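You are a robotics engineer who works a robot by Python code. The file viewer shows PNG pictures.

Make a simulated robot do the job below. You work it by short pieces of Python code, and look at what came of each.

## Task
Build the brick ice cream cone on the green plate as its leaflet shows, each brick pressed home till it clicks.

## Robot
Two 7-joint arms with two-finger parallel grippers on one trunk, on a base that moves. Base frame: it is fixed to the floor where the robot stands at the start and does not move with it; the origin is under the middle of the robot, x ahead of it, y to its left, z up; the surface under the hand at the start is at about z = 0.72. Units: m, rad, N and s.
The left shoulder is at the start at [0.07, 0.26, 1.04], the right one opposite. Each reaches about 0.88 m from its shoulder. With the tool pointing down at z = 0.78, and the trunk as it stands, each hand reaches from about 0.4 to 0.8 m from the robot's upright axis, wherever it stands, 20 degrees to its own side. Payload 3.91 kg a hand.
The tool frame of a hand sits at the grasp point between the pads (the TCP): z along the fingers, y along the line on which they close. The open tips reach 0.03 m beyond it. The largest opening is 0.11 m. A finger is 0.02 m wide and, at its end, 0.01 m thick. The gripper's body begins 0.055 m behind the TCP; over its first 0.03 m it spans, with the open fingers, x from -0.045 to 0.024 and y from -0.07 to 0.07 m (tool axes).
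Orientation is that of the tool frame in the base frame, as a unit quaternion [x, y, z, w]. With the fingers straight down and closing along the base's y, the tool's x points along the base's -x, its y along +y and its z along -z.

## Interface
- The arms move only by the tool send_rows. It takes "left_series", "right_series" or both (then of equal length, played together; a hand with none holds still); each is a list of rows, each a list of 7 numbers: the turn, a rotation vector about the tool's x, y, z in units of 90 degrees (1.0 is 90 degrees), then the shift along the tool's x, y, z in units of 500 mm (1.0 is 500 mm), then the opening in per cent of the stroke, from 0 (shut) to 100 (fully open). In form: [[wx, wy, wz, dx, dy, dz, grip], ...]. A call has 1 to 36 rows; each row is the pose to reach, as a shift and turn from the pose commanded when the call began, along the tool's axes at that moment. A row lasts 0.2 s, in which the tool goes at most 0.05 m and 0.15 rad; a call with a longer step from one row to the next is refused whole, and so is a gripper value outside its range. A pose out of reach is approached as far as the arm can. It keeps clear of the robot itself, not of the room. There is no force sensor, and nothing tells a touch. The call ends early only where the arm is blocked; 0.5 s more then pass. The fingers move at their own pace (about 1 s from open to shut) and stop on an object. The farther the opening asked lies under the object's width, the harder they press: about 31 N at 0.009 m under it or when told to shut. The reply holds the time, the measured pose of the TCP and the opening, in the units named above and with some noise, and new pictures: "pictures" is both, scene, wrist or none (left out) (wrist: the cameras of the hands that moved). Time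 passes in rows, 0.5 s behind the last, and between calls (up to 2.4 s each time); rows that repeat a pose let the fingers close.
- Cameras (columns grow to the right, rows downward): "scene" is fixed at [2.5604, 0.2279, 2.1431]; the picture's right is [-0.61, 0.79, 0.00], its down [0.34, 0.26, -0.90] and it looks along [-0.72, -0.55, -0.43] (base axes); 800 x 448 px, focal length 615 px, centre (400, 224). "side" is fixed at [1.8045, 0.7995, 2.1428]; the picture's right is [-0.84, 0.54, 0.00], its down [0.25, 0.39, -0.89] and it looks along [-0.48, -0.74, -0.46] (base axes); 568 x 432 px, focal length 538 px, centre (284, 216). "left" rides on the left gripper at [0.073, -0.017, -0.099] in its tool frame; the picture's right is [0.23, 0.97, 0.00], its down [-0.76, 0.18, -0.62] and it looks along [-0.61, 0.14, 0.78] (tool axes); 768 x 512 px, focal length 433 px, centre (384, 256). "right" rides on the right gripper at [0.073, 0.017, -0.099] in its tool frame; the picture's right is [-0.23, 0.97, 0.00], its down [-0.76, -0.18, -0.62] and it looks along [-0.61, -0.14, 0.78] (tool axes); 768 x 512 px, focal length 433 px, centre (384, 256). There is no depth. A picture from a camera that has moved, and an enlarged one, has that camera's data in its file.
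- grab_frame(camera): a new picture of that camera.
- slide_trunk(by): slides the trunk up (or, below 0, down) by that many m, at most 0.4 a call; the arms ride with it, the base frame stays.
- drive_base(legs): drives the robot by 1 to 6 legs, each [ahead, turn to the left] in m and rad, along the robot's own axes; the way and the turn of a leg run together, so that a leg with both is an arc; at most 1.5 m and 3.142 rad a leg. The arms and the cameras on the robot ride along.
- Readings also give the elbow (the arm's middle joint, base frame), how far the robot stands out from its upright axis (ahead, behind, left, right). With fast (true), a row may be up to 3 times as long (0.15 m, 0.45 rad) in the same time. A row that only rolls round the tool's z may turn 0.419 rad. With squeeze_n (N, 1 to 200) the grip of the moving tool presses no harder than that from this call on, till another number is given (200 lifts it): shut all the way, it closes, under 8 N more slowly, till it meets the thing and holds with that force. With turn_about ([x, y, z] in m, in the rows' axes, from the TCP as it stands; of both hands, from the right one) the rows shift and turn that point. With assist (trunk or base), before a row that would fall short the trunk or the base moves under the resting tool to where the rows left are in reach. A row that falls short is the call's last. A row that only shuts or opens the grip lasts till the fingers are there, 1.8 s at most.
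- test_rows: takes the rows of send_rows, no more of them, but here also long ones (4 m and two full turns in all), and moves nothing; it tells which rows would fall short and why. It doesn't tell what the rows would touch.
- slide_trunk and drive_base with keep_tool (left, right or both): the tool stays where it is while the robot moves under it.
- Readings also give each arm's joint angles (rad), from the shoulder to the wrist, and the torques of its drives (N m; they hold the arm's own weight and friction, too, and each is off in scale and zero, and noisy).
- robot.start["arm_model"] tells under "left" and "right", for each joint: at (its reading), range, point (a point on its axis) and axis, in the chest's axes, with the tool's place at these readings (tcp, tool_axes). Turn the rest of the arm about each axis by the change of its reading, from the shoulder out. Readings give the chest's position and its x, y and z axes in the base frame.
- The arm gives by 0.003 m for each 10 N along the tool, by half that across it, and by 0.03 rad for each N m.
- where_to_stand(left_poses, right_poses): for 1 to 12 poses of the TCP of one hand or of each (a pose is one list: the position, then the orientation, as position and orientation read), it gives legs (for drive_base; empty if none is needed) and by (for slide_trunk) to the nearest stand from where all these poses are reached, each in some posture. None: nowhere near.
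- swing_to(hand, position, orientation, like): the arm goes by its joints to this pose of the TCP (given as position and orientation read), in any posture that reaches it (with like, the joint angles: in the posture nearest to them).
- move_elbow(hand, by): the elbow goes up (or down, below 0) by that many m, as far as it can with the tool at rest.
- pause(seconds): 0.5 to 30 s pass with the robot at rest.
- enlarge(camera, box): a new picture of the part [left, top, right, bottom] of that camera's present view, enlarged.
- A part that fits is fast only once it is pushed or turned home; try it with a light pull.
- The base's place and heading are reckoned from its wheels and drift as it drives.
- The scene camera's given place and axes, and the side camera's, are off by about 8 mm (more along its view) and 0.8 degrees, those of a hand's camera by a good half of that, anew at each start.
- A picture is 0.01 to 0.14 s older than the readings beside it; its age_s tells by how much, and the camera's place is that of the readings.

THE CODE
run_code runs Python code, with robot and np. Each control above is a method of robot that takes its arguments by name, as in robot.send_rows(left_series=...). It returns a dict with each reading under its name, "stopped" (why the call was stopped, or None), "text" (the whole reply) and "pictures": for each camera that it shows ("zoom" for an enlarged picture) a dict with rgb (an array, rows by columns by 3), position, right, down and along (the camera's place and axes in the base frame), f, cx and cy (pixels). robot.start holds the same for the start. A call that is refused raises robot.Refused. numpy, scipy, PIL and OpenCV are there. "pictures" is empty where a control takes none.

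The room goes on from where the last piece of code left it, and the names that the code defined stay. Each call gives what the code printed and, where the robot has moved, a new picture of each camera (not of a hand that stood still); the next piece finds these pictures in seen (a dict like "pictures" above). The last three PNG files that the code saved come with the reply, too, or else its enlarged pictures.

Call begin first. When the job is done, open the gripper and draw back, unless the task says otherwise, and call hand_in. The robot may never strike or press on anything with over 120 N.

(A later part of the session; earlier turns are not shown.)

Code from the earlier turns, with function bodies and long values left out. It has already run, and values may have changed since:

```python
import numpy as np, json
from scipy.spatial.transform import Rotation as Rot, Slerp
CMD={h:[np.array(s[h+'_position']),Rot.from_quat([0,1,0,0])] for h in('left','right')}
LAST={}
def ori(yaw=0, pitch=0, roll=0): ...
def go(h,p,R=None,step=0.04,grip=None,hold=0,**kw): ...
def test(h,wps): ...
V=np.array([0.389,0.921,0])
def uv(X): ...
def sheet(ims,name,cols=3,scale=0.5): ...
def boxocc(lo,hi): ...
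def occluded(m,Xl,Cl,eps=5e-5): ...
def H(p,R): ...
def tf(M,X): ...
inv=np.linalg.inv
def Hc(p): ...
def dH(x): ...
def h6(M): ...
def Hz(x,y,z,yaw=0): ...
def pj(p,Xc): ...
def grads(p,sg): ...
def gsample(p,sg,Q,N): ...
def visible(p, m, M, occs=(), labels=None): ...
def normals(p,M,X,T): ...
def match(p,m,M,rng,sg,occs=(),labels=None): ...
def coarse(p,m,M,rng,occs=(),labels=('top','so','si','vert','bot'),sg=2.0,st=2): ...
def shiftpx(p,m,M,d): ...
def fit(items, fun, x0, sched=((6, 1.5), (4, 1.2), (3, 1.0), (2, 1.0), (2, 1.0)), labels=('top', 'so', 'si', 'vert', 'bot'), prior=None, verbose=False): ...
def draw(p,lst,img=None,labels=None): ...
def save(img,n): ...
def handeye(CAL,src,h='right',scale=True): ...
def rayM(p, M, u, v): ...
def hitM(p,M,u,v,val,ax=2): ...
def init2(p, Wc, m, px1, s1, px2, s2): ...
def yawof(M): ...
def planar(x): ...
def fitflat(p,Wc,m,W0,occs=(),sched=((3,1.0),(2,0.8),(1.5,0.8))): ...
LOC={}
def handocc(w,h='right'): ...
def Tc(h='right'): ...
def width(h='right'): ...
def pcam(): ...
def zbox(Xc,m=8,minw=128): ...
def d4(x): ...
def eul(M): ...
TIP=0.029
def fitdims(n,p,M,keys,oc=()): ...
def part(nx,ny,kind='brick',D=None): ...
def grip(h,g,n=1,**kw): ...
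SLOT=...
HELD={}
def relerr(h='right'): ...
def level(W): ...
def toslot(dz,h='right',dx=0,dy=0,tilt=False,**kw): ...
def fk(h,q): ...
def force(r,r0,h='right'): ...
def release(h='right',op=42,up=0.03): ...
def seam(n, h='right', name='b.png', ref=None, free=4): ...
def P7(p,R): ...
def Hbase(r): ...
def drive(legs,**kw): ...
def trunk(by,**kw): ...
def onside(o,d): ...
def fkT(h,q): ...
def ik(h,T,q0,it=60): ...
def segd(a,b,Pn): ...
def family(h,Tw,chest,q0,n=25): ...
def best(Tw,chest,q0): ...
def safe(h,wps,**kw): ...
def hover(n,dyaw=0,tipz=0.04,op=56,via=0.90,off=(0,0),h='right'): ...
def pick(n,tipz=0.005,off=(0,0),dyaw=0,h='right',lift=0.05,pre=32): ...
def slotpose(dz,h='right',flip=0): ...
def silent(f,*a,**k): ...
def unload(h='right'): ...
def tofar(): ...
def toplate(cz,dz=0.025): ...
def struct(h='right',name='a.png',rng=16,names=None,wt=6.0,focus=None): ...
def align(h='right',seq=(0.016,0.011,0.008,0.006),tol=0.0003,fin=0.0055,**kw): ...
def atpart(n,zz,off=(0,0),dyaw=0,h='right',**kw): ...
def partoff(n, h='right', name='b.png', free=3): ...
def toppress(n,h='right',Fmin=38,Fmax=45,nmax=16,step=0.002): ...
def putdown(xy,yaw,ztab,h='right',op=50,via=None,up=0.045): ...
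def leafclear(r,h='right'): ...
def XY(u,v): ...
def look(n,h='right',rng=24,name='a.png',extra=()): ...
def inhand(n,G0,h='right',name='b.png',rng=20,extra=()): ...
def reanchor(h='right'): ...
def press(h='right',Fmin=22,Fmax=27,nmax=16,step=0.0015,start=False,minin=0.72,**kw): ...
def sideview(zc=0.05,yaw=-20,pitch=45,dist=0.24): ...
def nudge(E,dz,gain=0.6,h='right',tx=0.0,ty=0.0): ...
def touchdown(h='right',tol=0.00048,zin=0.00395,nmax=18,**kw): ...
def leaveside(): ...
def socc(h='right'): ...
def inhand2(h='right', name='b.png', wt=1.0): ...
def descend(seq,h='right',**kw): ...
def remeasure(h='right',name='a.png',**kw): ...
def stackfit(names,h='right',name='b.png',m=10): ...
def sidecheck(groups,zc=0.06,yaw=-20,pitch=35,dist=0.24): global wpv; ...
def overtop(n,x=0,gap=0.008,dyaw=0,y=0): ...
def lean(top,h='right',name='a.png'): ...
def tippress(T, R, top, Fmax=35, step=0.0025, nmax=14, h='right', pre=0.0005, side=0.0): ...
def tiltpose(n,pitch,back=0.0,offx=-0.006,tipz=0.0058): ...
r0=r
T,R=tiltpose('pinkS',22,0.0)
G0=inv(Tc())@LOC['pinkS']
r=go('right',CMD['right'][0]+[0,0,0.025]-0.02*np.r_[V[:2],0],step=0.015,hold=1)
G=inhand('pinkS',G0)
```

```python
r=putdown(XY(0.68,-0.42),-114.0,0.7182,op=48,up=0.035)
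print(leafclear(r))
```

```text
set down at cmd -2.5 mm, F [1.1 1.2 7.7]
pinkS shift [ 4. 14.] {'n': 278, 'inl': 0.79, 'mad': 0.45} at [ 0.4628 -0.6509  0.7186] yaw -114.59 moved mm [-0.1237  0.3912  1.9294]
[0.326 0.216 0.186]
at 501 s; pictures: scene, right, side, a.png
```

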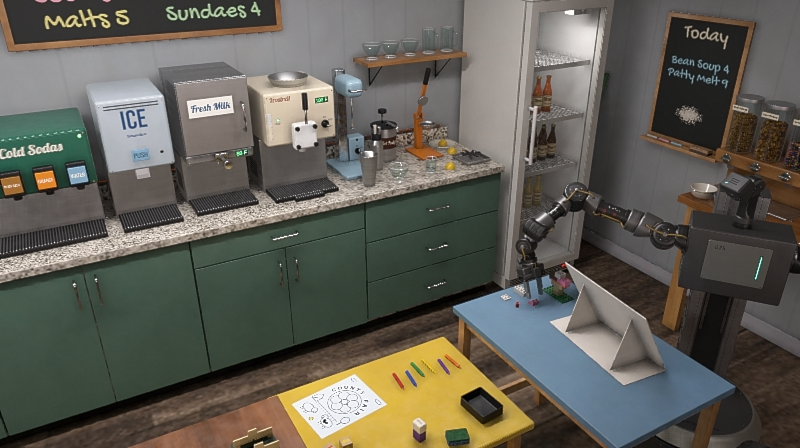

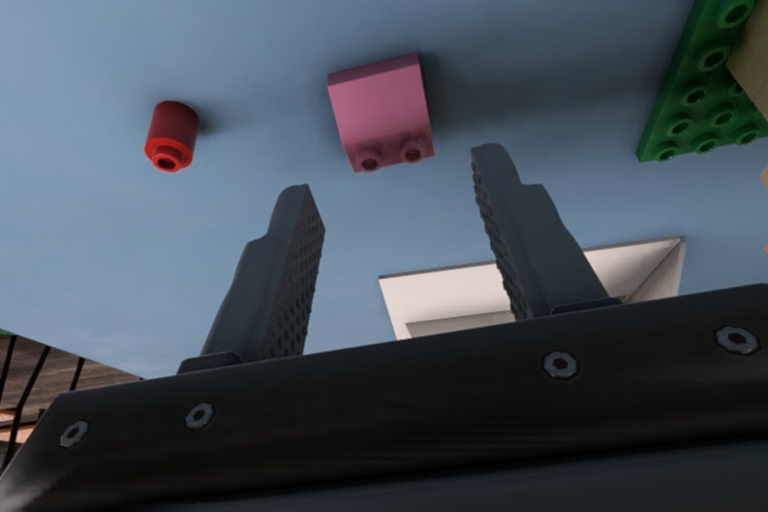

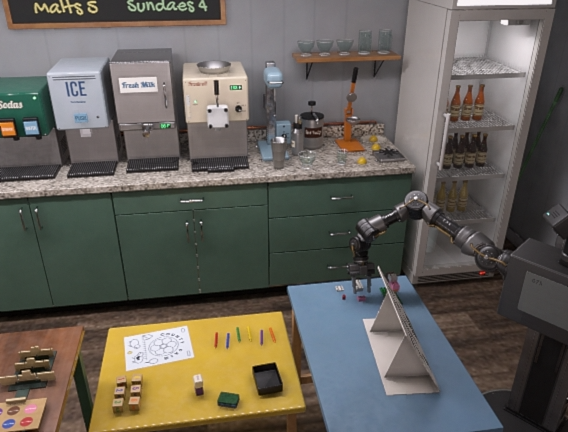

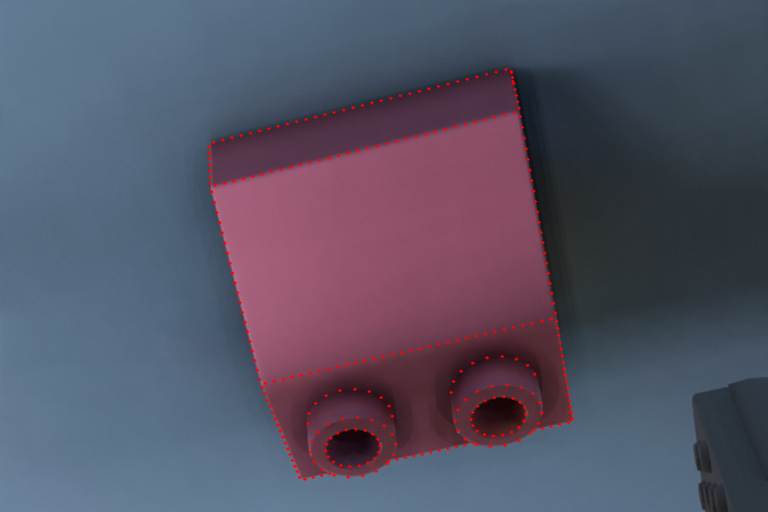

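```python
n='pinkS';off=(-0.0015,0)
g=LOC[n];R=ori(yawof(g)+180);c=tf(g,[[off[0],0,0]])[0]
r=safe('right',[(np.r_[c[:2],g[2,3]+TIP+0.035]-R.apply([0.001,0,0]),R)],step=0.02,hold=2)
look(n,rng=30)
G=pick(n,tipz=0.0048,off=off,dyaw=180,lift=0.04)
print(leafclear(LAST['r']))
```

```text
right t=501.8 pos [ 0.4635 -0.6504  0.7832] err(mm) [-0.3166 -1.7245  0.5706] rot err(deg) [-0.17 -0.38 -0.57] w 0.0526 stopped None
pinkS shift [2. 8.] {'n': 292, 'inl': 0.84, 'mad': 0.32} at [ 0.4631 -0.65    0.7185] yaw -114.37 moved mm [ 0.3638  0.9415 -0.1058]
pinkS shift [ 4. -8.] {'n': 290, 'inl': 0.75, 'mad': 0.38} at [ 0.4625 -0.6502  0.7178] yaw -114.57 moved mm [-0.5967 -0.2275 -0.7229]
pinkS shift [-4.  0.] {'n': 291, 'inl': 0.68, 'mad': 0.47} at [ 0.4625 -0.651   0.7187] yaw -114.73 moved mm [-0.0843 -0.8046  0.8912]
pinkS shift [-6.  4.] {'n': 298, 'inl': 0.69, 'mad': 0.48} at [ 0.4631 -0.6512  0.7187] yaw -114.40 moved mm [ 0.6475 -0.1424 -0.013 ]
before closing, in tool mm [ 2.3585 -0.6476 33.813 ]
right t=505.5 pos [ 0.4638 -0.6485  0.7535] err(mm) [0.295  0.2686 1.0081] rot err(deg) [-0.01 -0.41 -0.43] w 0.0309 stopped None
right t=506.6 pos [ 0.4639 -0.6502  0.7958] err(mm) [ 0.395  -1.4314  3.3081] rot err(deg) [-0.1  -0.47 -0.43] w 0.0309 stopped None
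pinkS in hand: shift [0. 2.] {'n': 238, 'inl': 0.87, 'mad': 0.4} pos(tool) mm [ 2.2893  0.1819 33.9837] eul [  -0.8212   -0.9724 -179.4429]
[0.317 0.139 0.139]
at 507 s; pictures: scene, right, side, a.png, b.png
```

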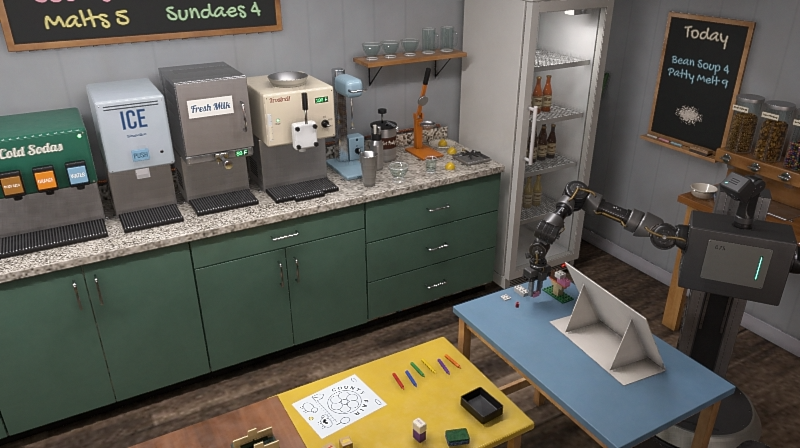

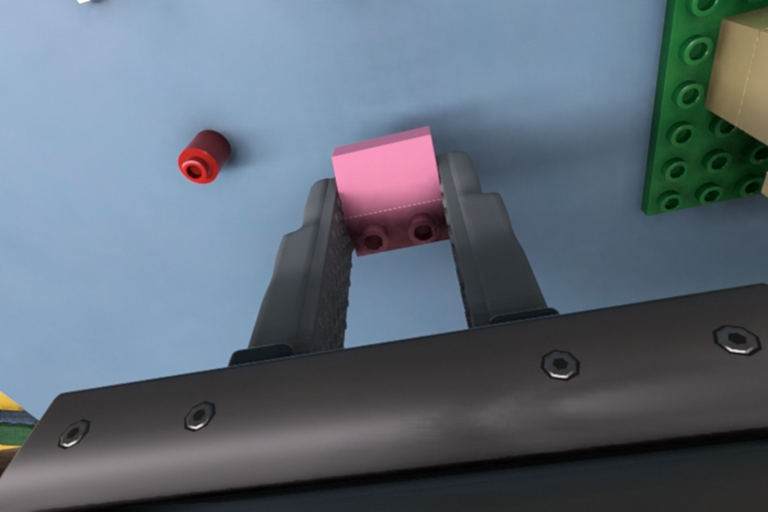

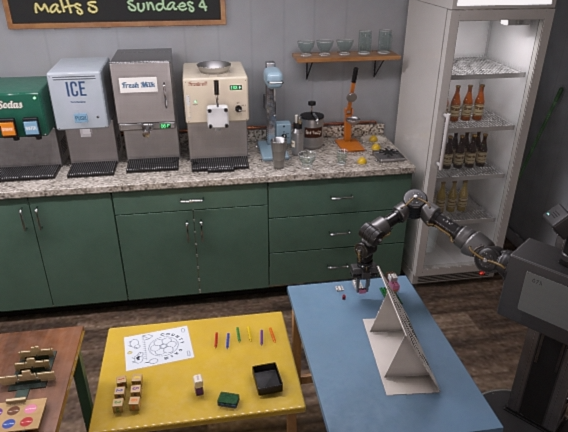

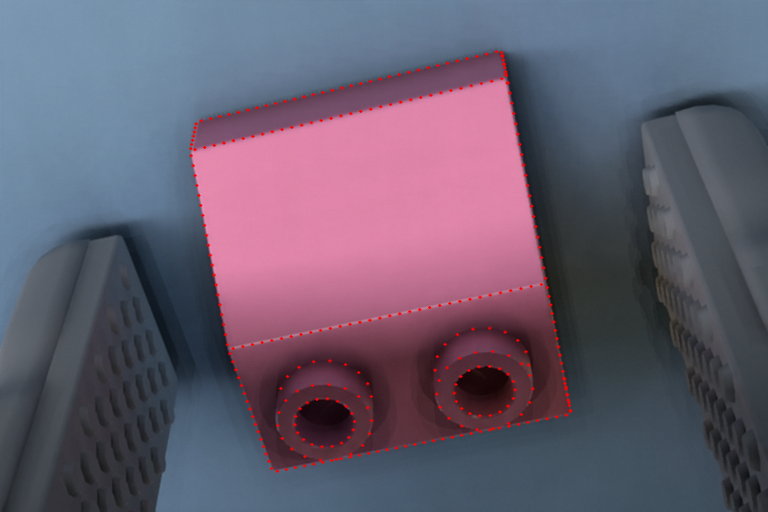

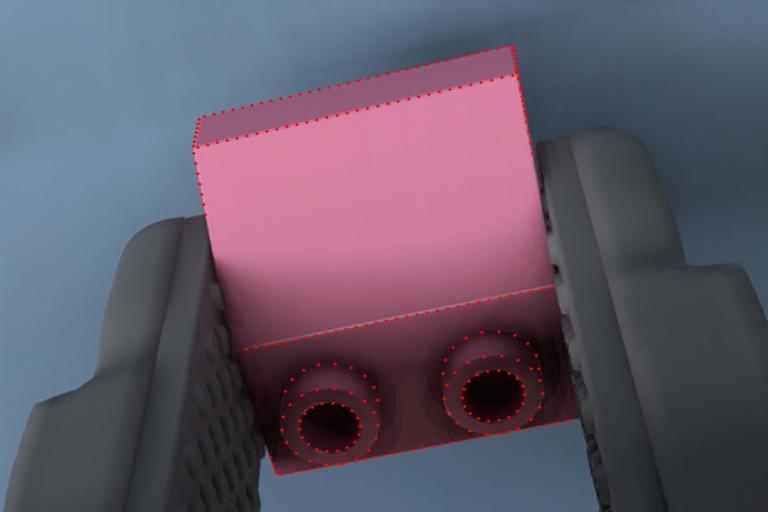

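```python
p0=CMD['right'][0].copy()
r=safe('right',[(np.r_[XY(0.66,-0.44),0.86],CMD['right'][1]),(np.r_[XY(0.64,-0.45),0.92],CMD['right'][1]),(np.r_[XY(0.47,-0.44),0.92],CMD['right'][1])],step=0.03)
print(leafclear(r),r['right_joint angles'])
for y in (110,155,200,245.6):
    r=safe('right',[(np.r_[XY(0.47,-0.44),0.92],ori(y))],quiet=True)
    print(y,leafclear(r),np.round(r['right_joint angles'],2),r['right_elbow'])
```

```text
right t=509.5 pos [ 0.2608 -0.5876  0.9202] err(mm) [-0.91  0.47  0.2 ] rot err(deg) [ 0.03 -0.25 -0.43] w 0.0309 stopped None
[0.393 0.289 0.222] [0.84, 2.513, -1.066, 2.26, -1.189, 0.438, 0.641]
110 [0.393 0.29  0.223] [ 0.83  2.52 -1.07  2.26 -1.17  0.45 -0.14] [0.0336, -0.5335, 1.2493]
155 [0.393 0.289 0.222] [ 0.82  2.52 -1.08  2.26 -1.15  0.44 -0.93] [0.0321, -0.5296, 1.2523]
200 [0.393 0.289 0.223] [ 0.81  2.52 -1.07  2.26 -1.16  0.44 -1.71] [0.0332, -0.5287, 1.2503]
245.6 [0.394 0.29  0.224] [ 0.83  2.52 -1.07  2.26 -1.18  0.44 -2.5 ] [0.0302, -0.5336, 1.2474]
at 517 s; pictures: scene, right, side
```

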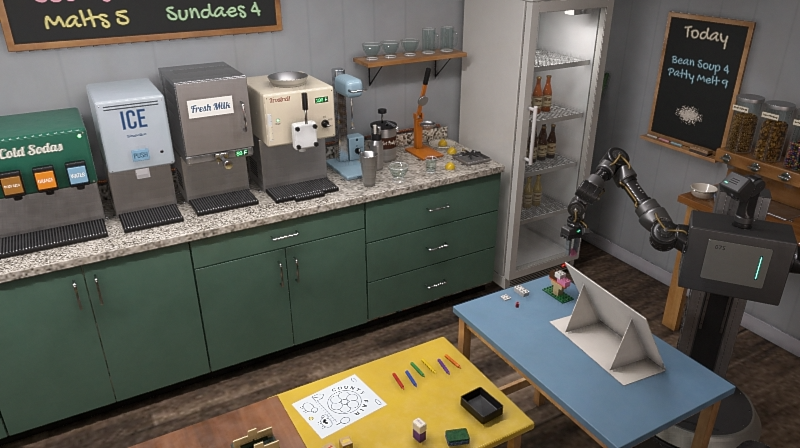

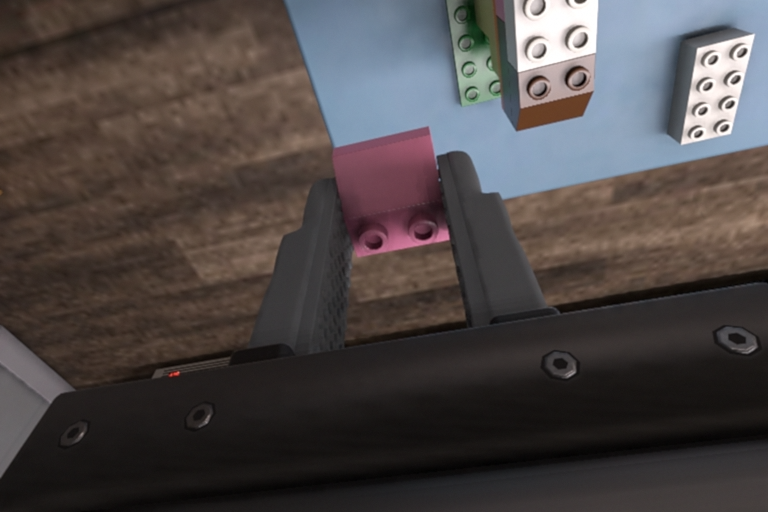

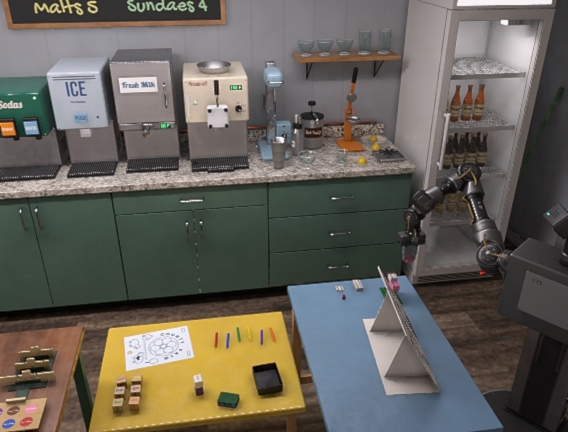

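```python
T,R=slotpose(0.045)
Vv=np.r_[V[:2],0]
T=T+0.004*Vv
r=safe('right',[(np.r_[T[:2],0.92],R),(T,R)],step=0.025,hold=2)
print(leafclear(r),np.round(r['right_joint angles'],2))
G=inhand('pinkS',HELD['right'][1]);HELD['right']=('pinkS',G)
struct(rng=30,wt=15.0);E=relerr()
```

```text
right t=518.4 pos [ 0.3504 -0.5652  0.8886] err(mm) [ 0.8383 -1.2895 -0.0776] rot err(deg) [-0.03 -0.16 -0.17] w 0.0309 stopped None
[0.394 0.194 0.132] [ 0.67  2.28 -0.91  2.24 -1.15  0.35 -2.26]
pinkS in hand: shift [0. 0.] {'n': 237, 'inl': 0.78, 'mad': 0.32} pos(tool) mm [ 2.1308  0.1156 34.1688] eul [  -0.5722   -0.9455 -179.6149]
 struct: shift [ 8. -2.] {'n': 1218, 'inl': 0.79, 'mad': 0.45} at [ 0.338  -0.5959  0.7191] eul [ 0.11 -0.13 66.02]
 >> pinkS vs slot: mm [ 4.37  2.55 45.7 ] deg [-0.69 -0.82 -0.06]
at 518 s; pictures: scene, right, side, b.png, a.png
```

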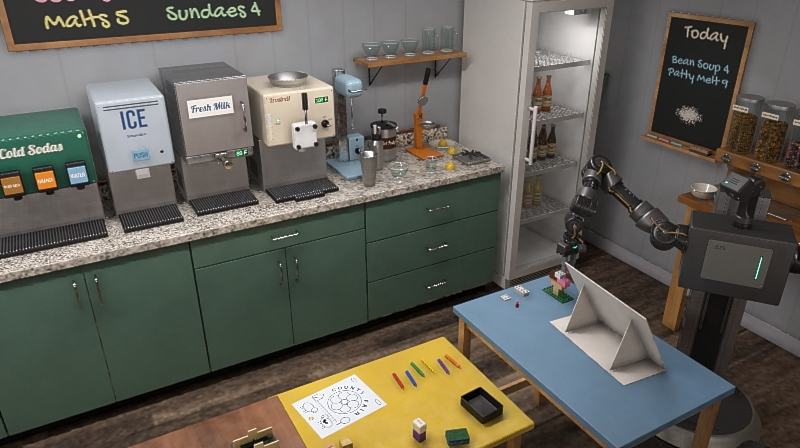

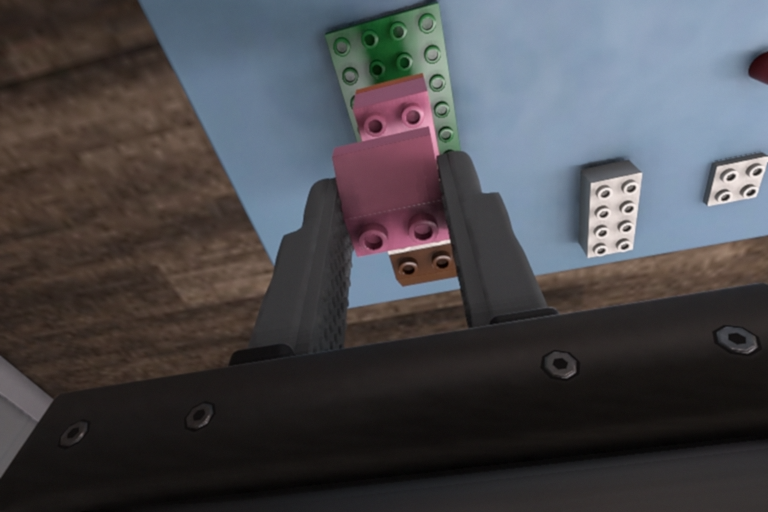

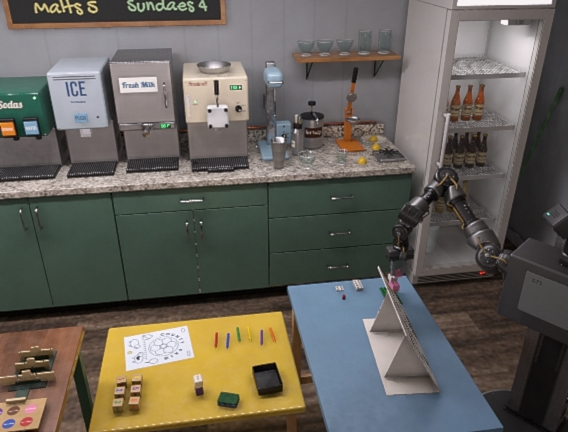

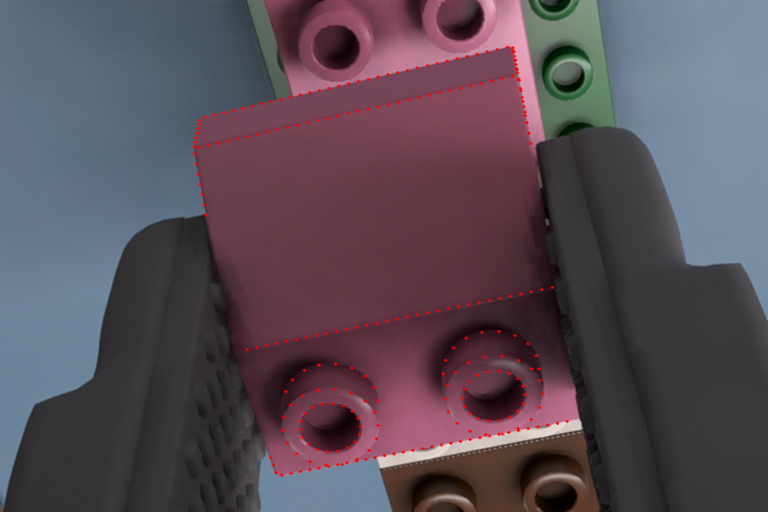

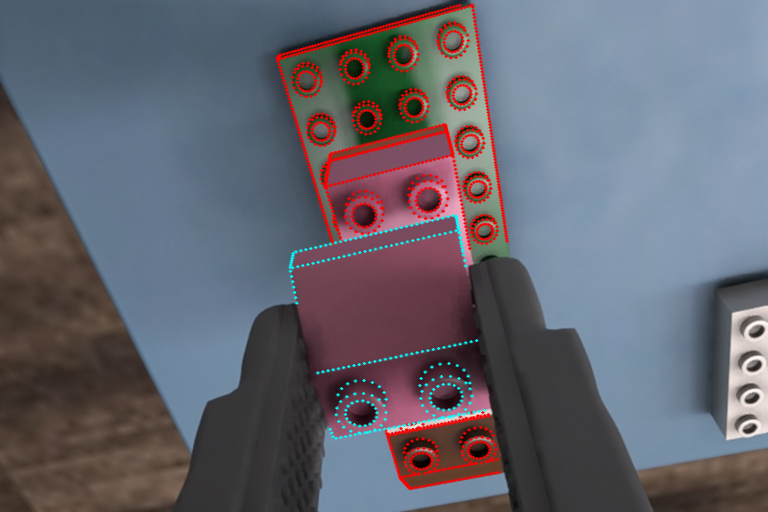

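```python
def tiltfix(ax,ay,h='right'):
    n,G=HELD[h];S=level(LOC['plate']@SLOT[n])
    dR=Rot.from_rotvec(S[:3,:3]@np.radians([ax,ay,0]));R=dR*CMD[h][1];c=tf(Tc(h),[G[:3,3]])[0]
    return go(h,c-R.apply(G[:3,3]),R,hold=1,quiet=True)
tiltfix(0.4,0.8)
silent(struct,wt=15.0);relerr()
E=descend([(0.034,0.002),(0.026,0.002),(0.018,0.0018),(0.012,0.001)],wt=15.0)
```

```text
>> pinkS vs slot: mm [ 4.11  2.35 46.72] deg [-0.18  0.1  -0.1 ]
 struct: shift [0. 4.] {'n': 1229, 'inl': 0.8, 'mad': 0.48}  >> pinkS vs slot: mm [ 2.99  0.66 32.62] deg [-0.2   0.02 -0.1 ]
 struct: shift [-2.  0.] {'n': 1244, 'inl': 0.79, 'mad': 0.44}  >> pinkS vs slot: mm [ 2.2  -0.46 26.17] deg [-0.15  0.06 -0.02]
 struct: shift [0. 0.] {'n': 1221, 'inl': 0.77, 'mad': 0.45}  >> pinkS vs slot: mm [ 2.07 -0.11 18.37] deg [-0.14  0.04 -0.12]
 struct: shift [-2.  4.] {'n': 1263, 'inl': 0.76, 'mad': 0.41}  >> pinkS vs slot: mm [ 2.09 -0.7  11.49] deg [-0.2   0.07 -0.13]
at 522 s; pictures: scene, right, side, a.png
```

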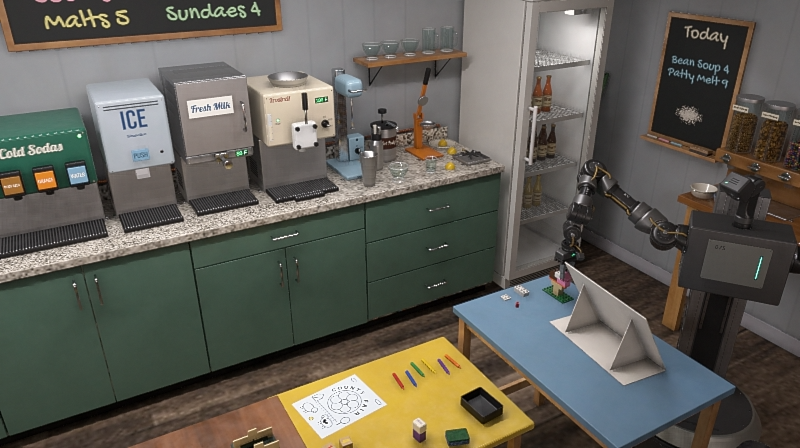

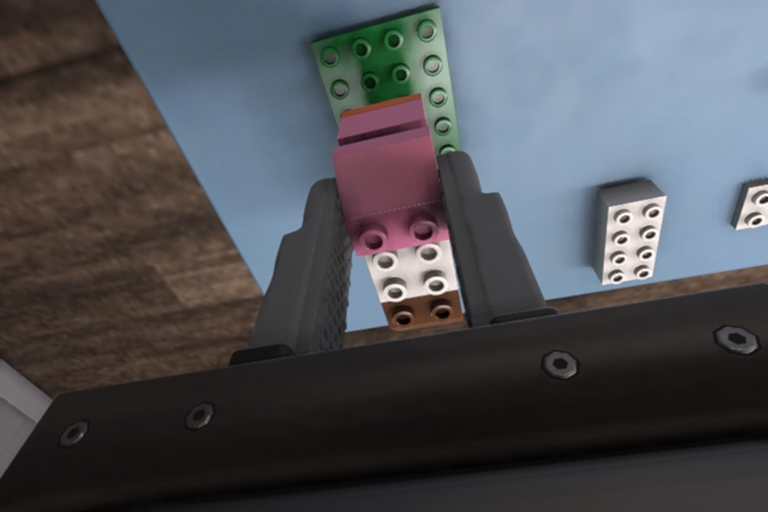

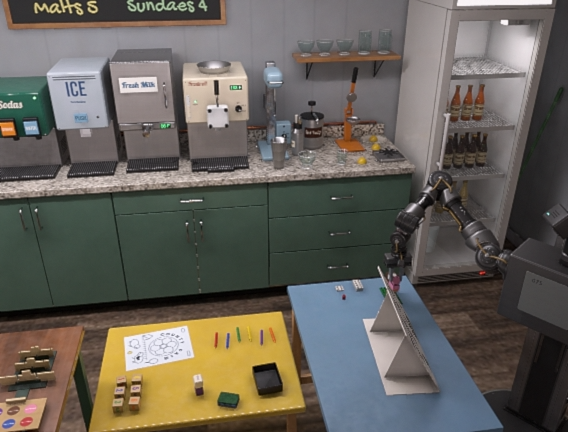

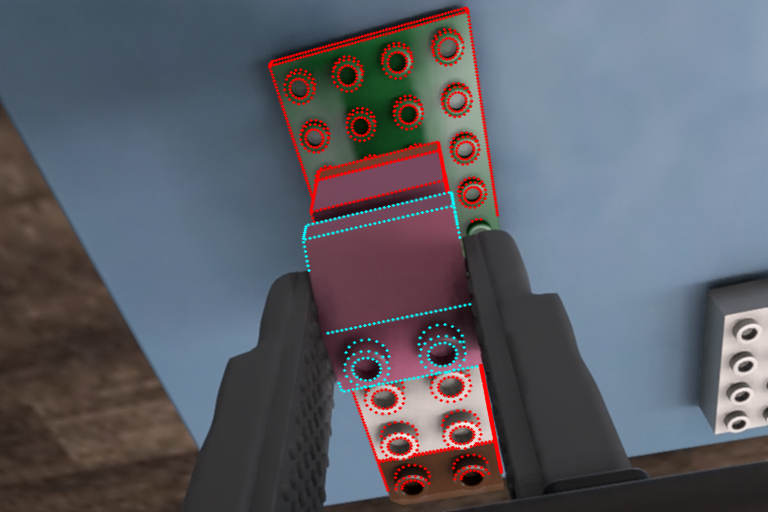

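```python
E=descend([(0.009,0.0006),(0.0075,0.0003),(0.0062,0.0002)],wt=15.0)
```

```text
struct: shift [0. 0.] {'n': 1083, 'inl': 0.8, 'mad': 0.35}  >> pinkS vs slot: mm [ 1.02 -0.11  9.39] deg [-0.18  0.11 -0.14]
 struct: shift [ 2. -2.] {'n': 1062, 'inl': 0.81, 'mad': 0.37}  >> pinkS vs slot: mm [-0.19  0.42  7.77] deg [-0.19  0.11 -0.1 ]
 struct: shift [ 0. -2.] {'n': 1046, 'inl': 0.82, 'mad': 0.38}  >> pinkS vs slot: mm [-0.23  0.26  6.55] deg [-0.17  0.11 -0.11]
at 523 s; pictures: scene, right, side, a.png
```

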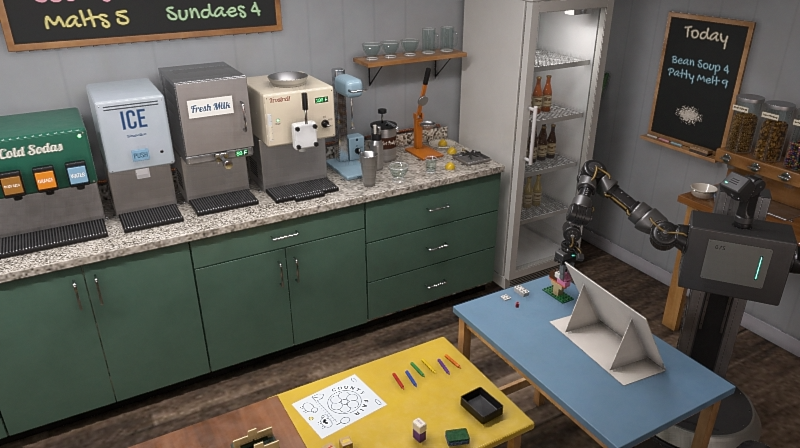

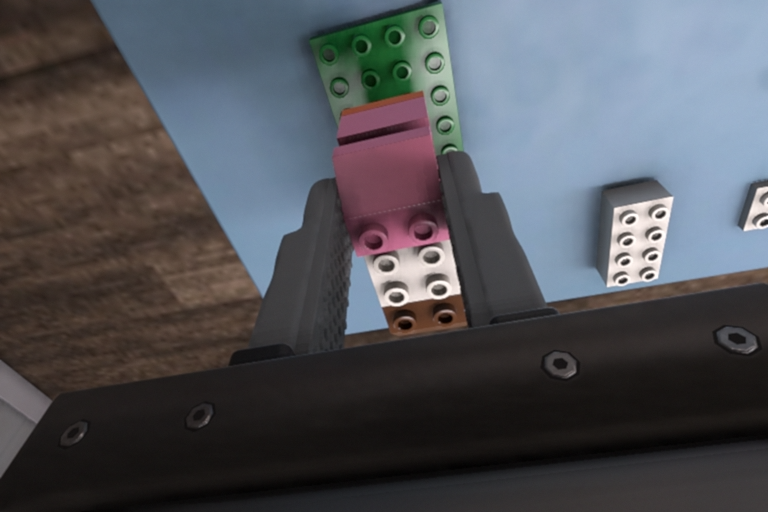

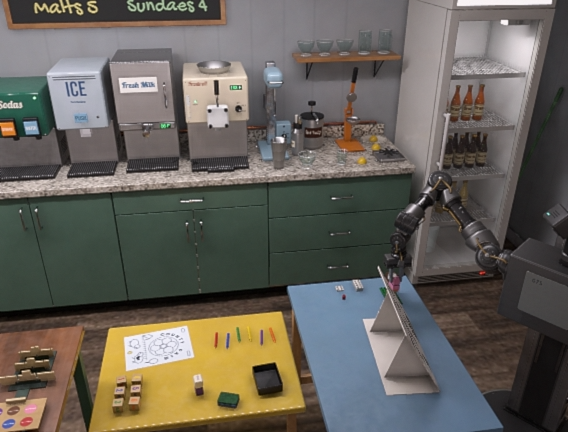

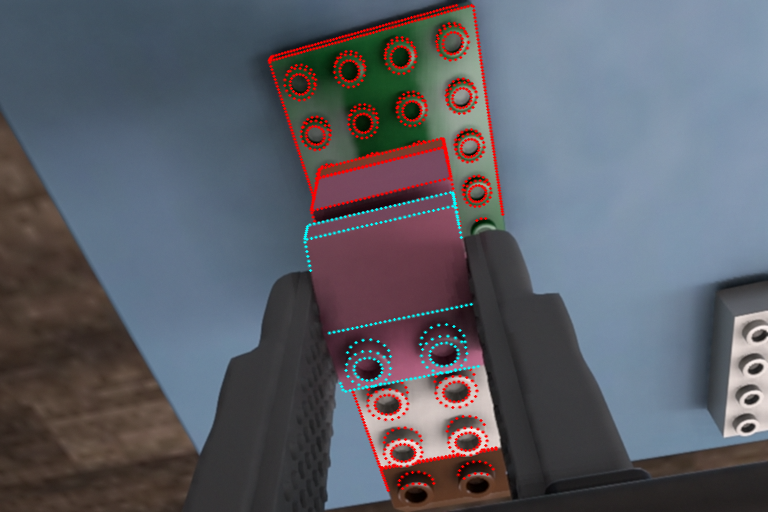

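```python
E,ok=touchdown(wt=15.0)
print(ok)
```

```text
td off [-0.26  0.13  5.31] deg [-0.16  0.1  -0.13] F [ 0.  -0.5 -0.5] sink -0.5
td off [-0.26  0.14  5.35] deg [-0.17  0.1  -0.13] F [ 0.7 -1.1 -0.7] sink 0.2
td off [-0.27  0.12  4.19] deg [-0.16  0.1  -0.14] F [ 0.4 -0.4  0.9] sink -0.3
td off [ 0.09 -0.11  3.41] deg [-0.15 -0.    0.07] F [ 0.6 -0.4  0.4] sink -0.4
entered
True
at 526 s; pictures: scene, right, side, b.png, a.png
```

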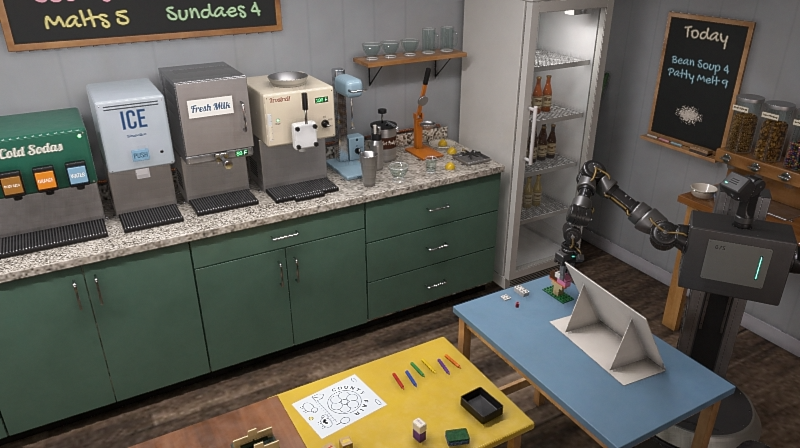

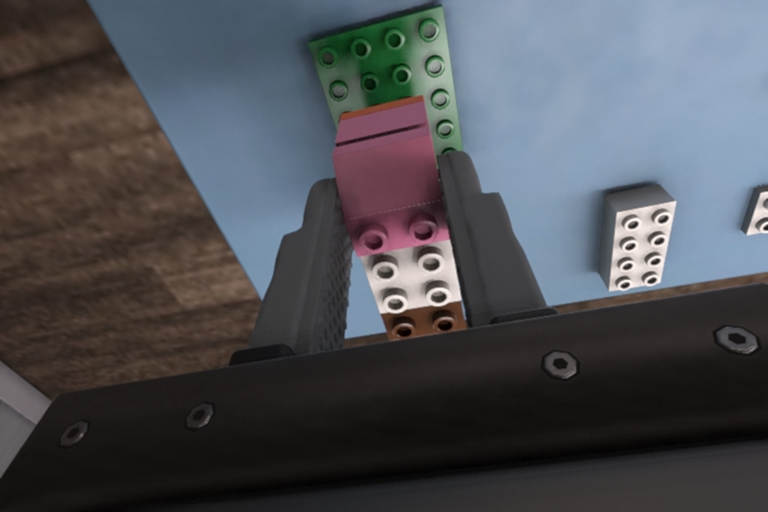

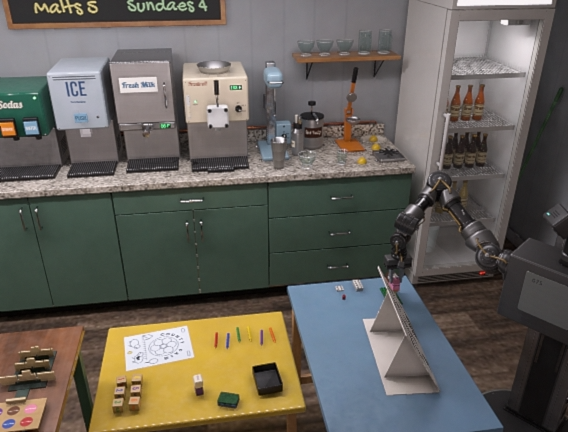

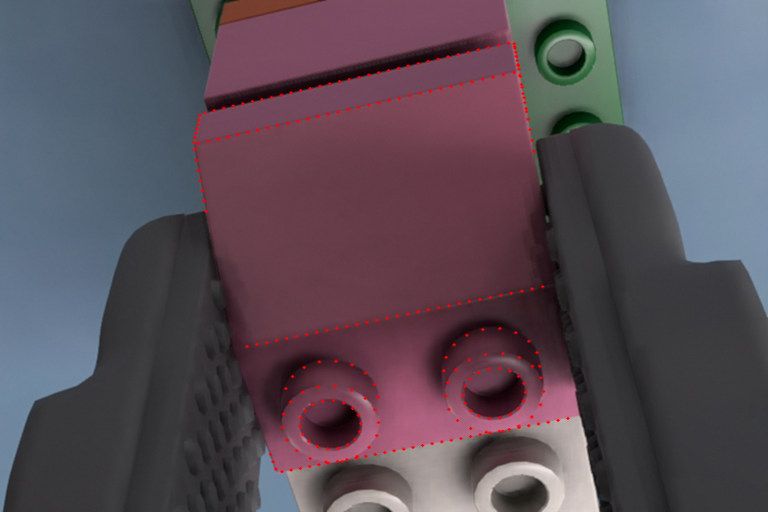

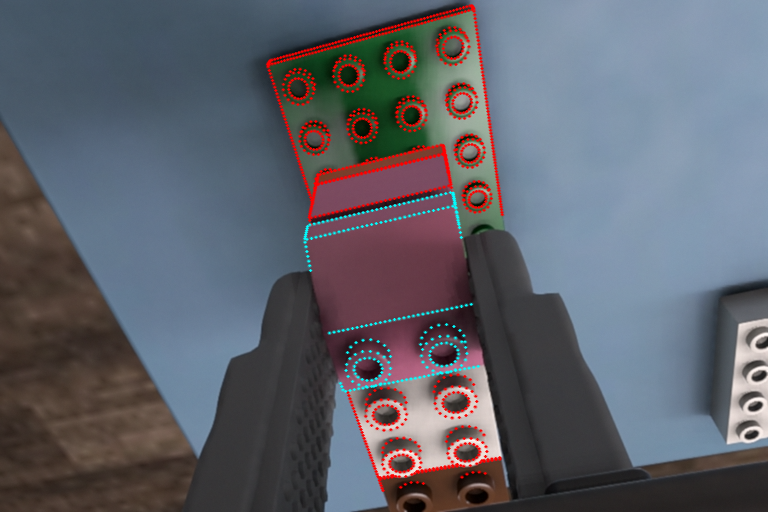

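```python
E=press(Fmin=13,Fmax=17,step=0.001,nmax=14,minin=0.65,wt=15.0)
```

```text
cmd 2.7 F [ 0.7 -0.7 -0.6] off mm [ 0.08 -0.1   3.39] deg [-0.15 -0.02  0.08] slip 0.0 plate eul [-0.03 -0.13 65.88] [0.76, 0.83]
cmd 1.7 F [ 0.2 -0.3  2. ] off mm [ 0.09 -0.1   3.27] deg [-0.18 -0.04  0.07] slip 0.0 plate eul [ 0.01 -0.1  65.89] [0.76, 0.82]
cmd 0.7 F [ 1.5 -0.7  4. ] off mm [ 0.07 -0.09  3.03] deg [-0.31 -0.19  0.07] slip 0.0 plate eul [ 0.13  0.05 65.89] [0.74, 0.83]
cmd -0.3 F [1.1 0.1 8.5] off mm [ 0.11 -0.1   2.84] deg [-0.37 -0.32  0.06] slip 0.0 plate eul [ 0.19  0.18 65.9 ] [0.75, 0.83]
cmd -1.3 F [3.3 0.5 9.3] off mm [ 0.09 -0.08  2.5 ] deg [-0.43 -0.44  0.07] slip 0.0 plate eul [ 0.26  0.3  65.89] [0.75, 0.82]
cmd -2.3 F [ 1.6  0.  10.7] off mm [ 0.12 -0.09  2.48] deg [-0.43 -0.55  0.04] slip 0.0 plate eul [ 0.26  0.4  65.92] [0.73, 0.83]
cmd -3.3 F [ 1.9 -0.2  7.4] off mm [ 0.01 -0.11  0.61] deg [-0.36 -0.66 -0.03] slip 0.0 plate eul [ 0.19  0.52 65.99] [0.75, 0.84]
cmd -4.3 F [ 2.7  1.7 10.9] off mm [ 0.14 -0.13 -0.09] deg [-0.35 -0.72  0.03] slip 0.0 plate eul [ 0.17  0.57 65.93] [0.74, 0.81]
cmd -5.3 F [ 4.   0.9 12.9] off mm [ 0.15 -0.11 -0.13] deg [-0.41 -0.67  0.04] slip 0.0 plate eul [ 0.23  0.53 65.92] [0.77, 0.82]
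cmd -6.3 F [ 2.9  1.5 14.3] off mm [ 0.15 -0.12 -0.14] deg [-0.39 -0.66  0.03] slip 0.0 plate eul [ 0.22  0.52 65.93] [0.75, 0.83]
at 531 s; pictures: scene, right, side, b.png, a.png
```

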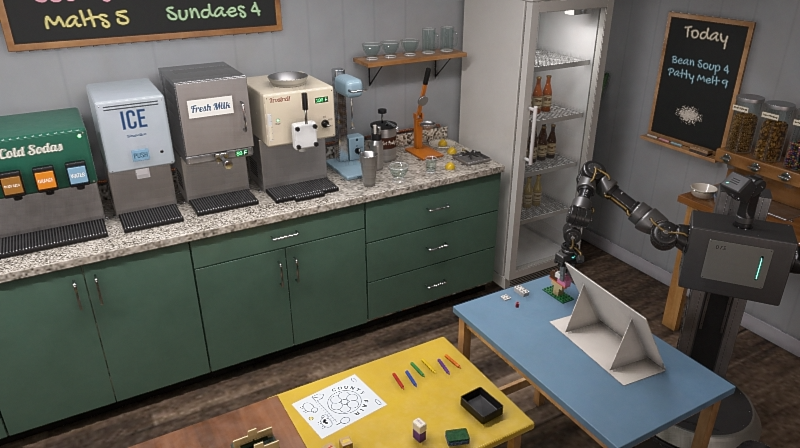

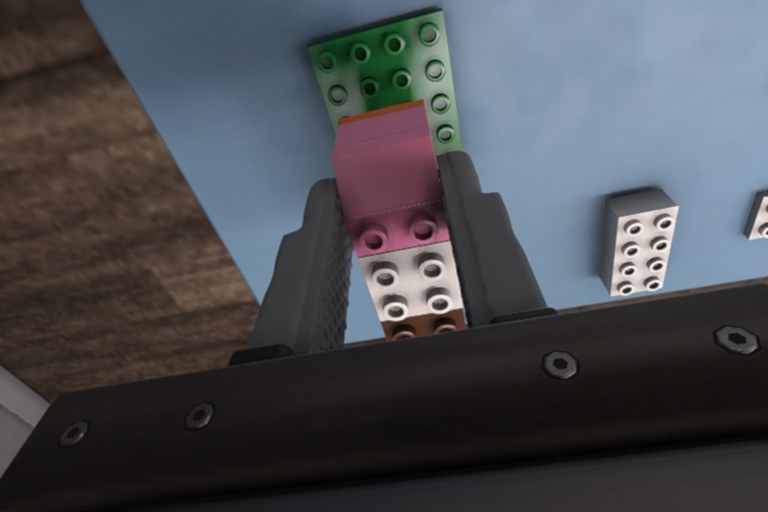

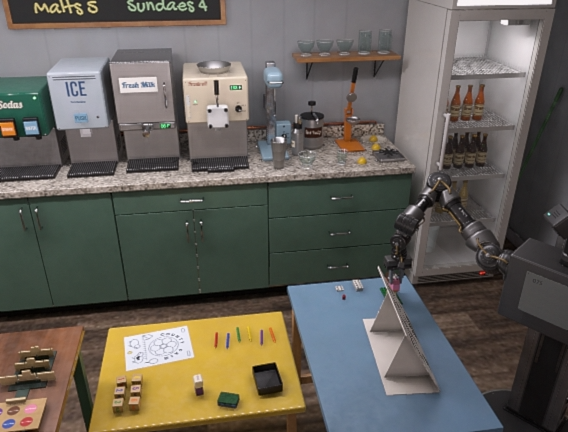

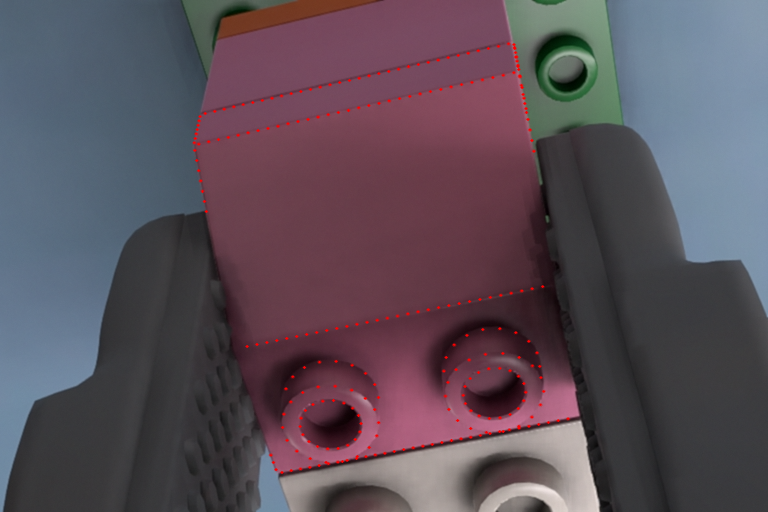

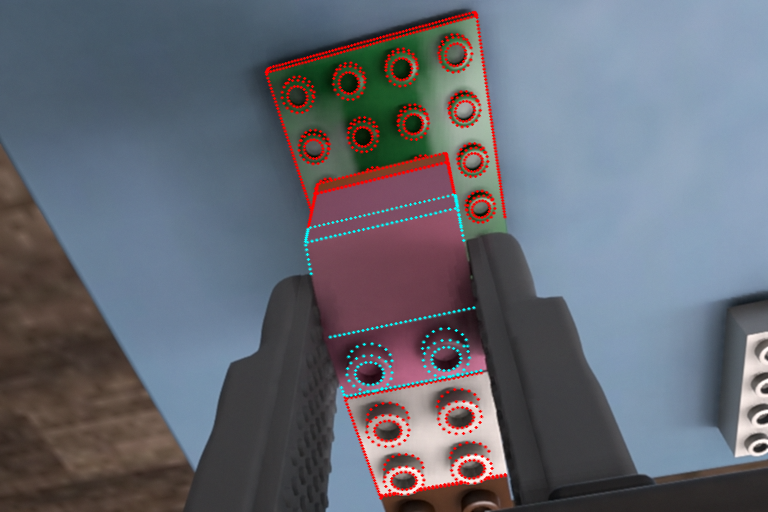

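```python
unload()
r=release(op=42,up=0.03)
silent(struct,wt=15.0);print(LAST['out'])
t,E=lean(['white22','pinkS','pink23','orange']);print(t)
```

```text
unloaded F [ 1.3 -0.7 -0.8]
right t=533.2 pos [ 0.3496 -0.5685  0.8745] err(mm) [-0.0198 -0.359   2.7546] rot err(deg) [ 0.06 -0.33 -0.23] w 0.0457 stopped None
 struct: shift [ 2. -2.] {'n': 1743, 'inl': 0.81, 'mad': 0.43} at [ 0.3369 -0.5962  0.7174] eul [ 0.21  0.48 65.82]

top vs plate mm [0.39 0.01 0.45] deg [-0.05  0.28 -0.12] fit 0.88 0.93
at 533 s; pictures: scene, right, side, a.png
```

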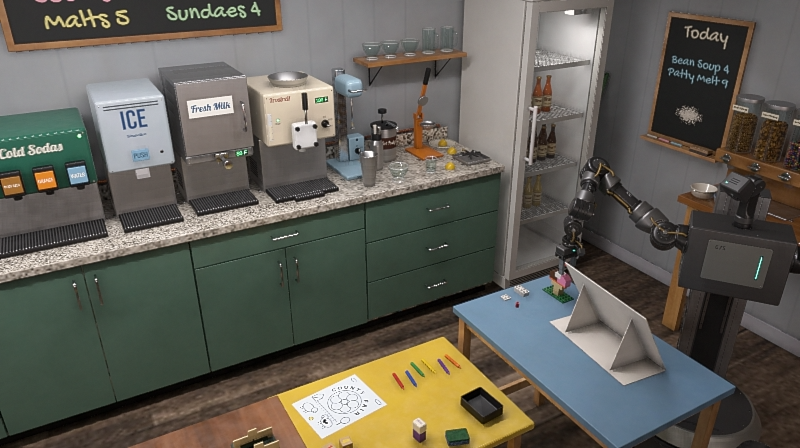

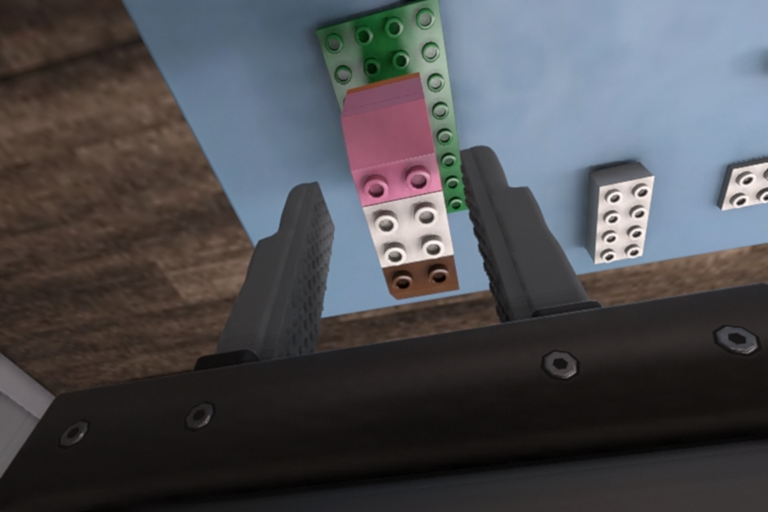

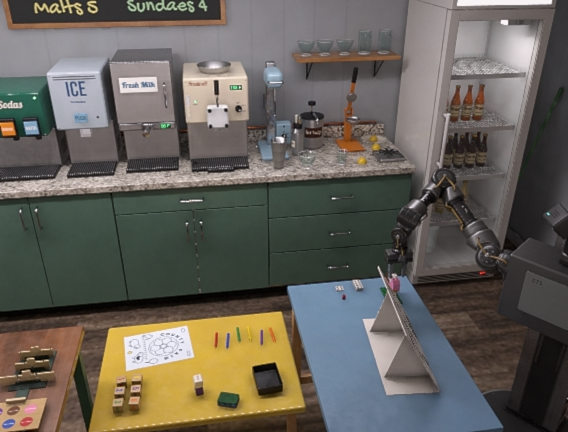

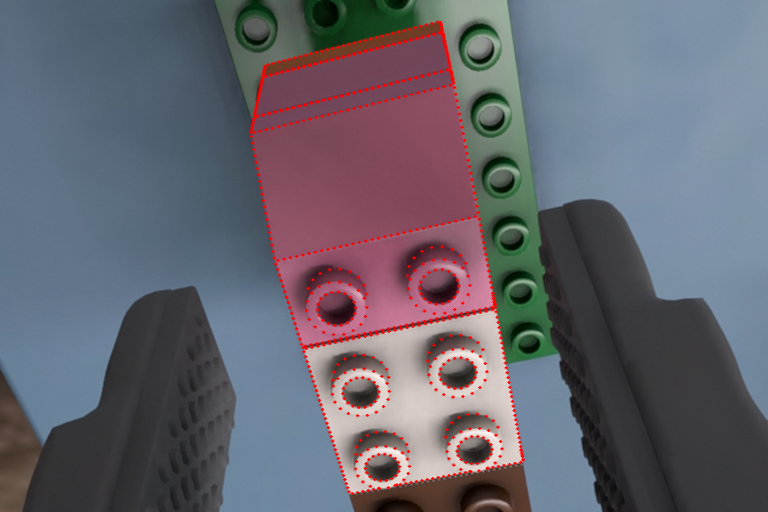

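```python
r=safe('right',[(np.r_[CMD['right'][0][:2],0.91],CMD['right'][1]),(np.r_[XY(0.47,-0.44),0.92],CMD['right'][1])],step=0.03,quiet=True)
r=safe('right',[(np.r_[XY(0.47,-0.44),0.92],ori(y)) for y in (200,150,100,60)],quiet=True)
print(np.round(r['right_joint angles'],2))
for yaw,pitch in ((-20,35),(-24,30),(-24,40)):
    T,R=sideview(0.075,yaw,pitch,0.24);print(yaw,pitch,T,uv(T))
    test('right',[(np.r_[XY(0.46,-0.44),0.92],ori(20,10)),(T+[0,0,0.04],R),(T,R)])
```

```text
Traceback (most recent call last):
  File "code118", line 2, in <module>
    r=safe('right',[(np.r_[XY(0.47,-0.44),0.92],ori(y)) for y in (200,150,100,60)],quiet=True)
  File "code39", line 5, in safe
    if 'every row is in reach' not in t: raise RuntimeError(t)
                                         ^^^^^^^^^^^^^^^^^^^^^
RuntimeError: right hand would fall short: row 27, 28 (row 27: joint 2, 7 at its end (1 is at the shoulder); short by 0.002 m and 2.531 rad; another posture of the arm reaches the last pose; with assist the robot looks for a place from which the rows are in reach)
at 535 s; pictures: scene, right, side
```

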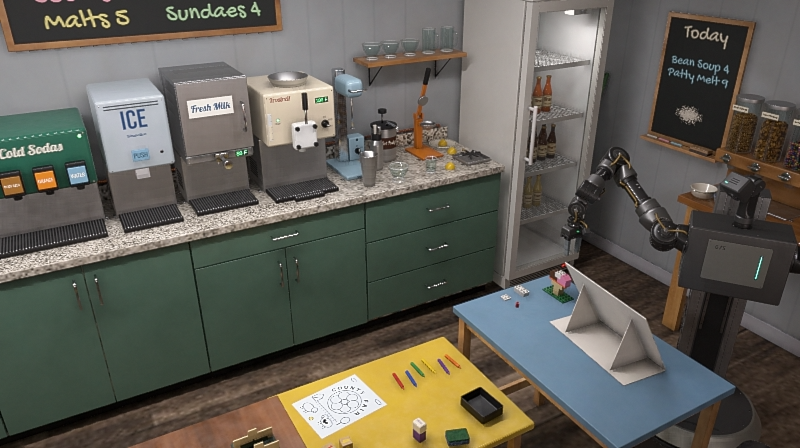

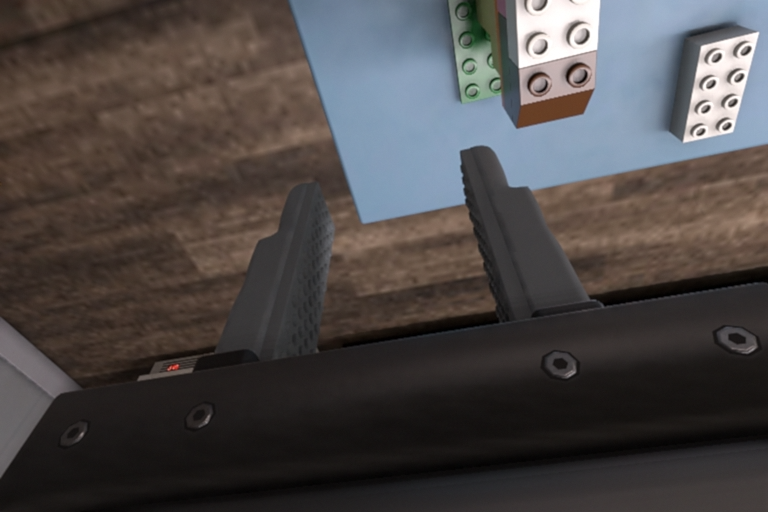

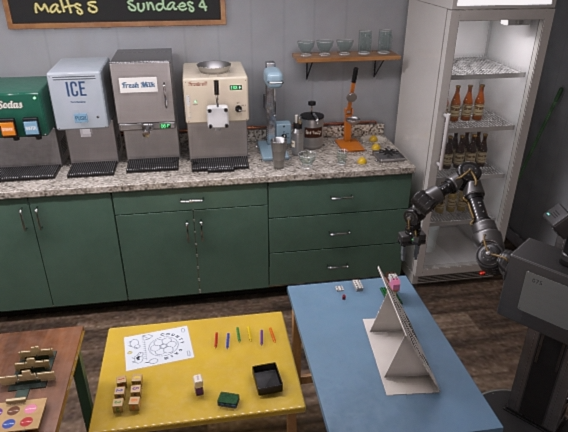

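```python
for y in (156,66):
    r=safe('right',[(np.r_[XY(0.47,-0.44),0.92],ori(y))],quiet=True)
    print(np.round(r['right_joint angles'],2))
for yaw,pitch in ((-20,35),(-24,30),(-24,40)):
    T,R=sideview(0.075,yaw,pitch,0.24);print(yaw,pitch,T,uv(T))
    test('right',[(np.r_[XY(0.46,-0.44),0.92],ori(20,10)),(T+[0,0,0.04],R),(T,R)])
```

```text
[ 0.85  2.51 -1.06  2.26 -1.21  0.44 -0.94]
[ 0.86  2.51 -1.06  2.27 -1.22  0.43  0.63]
-20 35 [ 0.2482 -0.5531  0.8565] [ 0.4438 -0.4129  0.8565]
right hand would fall short: row 2, 3 (row 2: joint 2, 5 at its end (1 is at the shoulder); short by 0.026 m and 0.541 rad; the last pose is in reach with the trunk moved by 0.1 m; with assist the robot looks for a place from which the rows are in reach)
-24 30 [ 0.2569 -0.5495  0.8648] [ 0.4504 -0.4061  0.8648]
right hand would fall short: row 2, 3 (row 2: joint 2, 5 at its end (1 is at the shoulder); short by 0.018 m and 0.419 rad; the last pose is in reach with the trunk moved by 0.1 m; with assist the robot looks for a place from which the rows are in reach)
-24 40 [ 0.2467 -0.5449  0.8477] [ 0.4392 -0.4059  0.8477]
right hand would fall short: row 2, 3 (row 2: joint 2, 5 at its end (1 is at the shoulder); short by 0.037 m and 0.663 rad; the last pose is in reach with the trunk moved by 0.1 m; with assist the robot looks for a place from which the rows are in reach)
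at 541 s; pictures: scene, right, side
```

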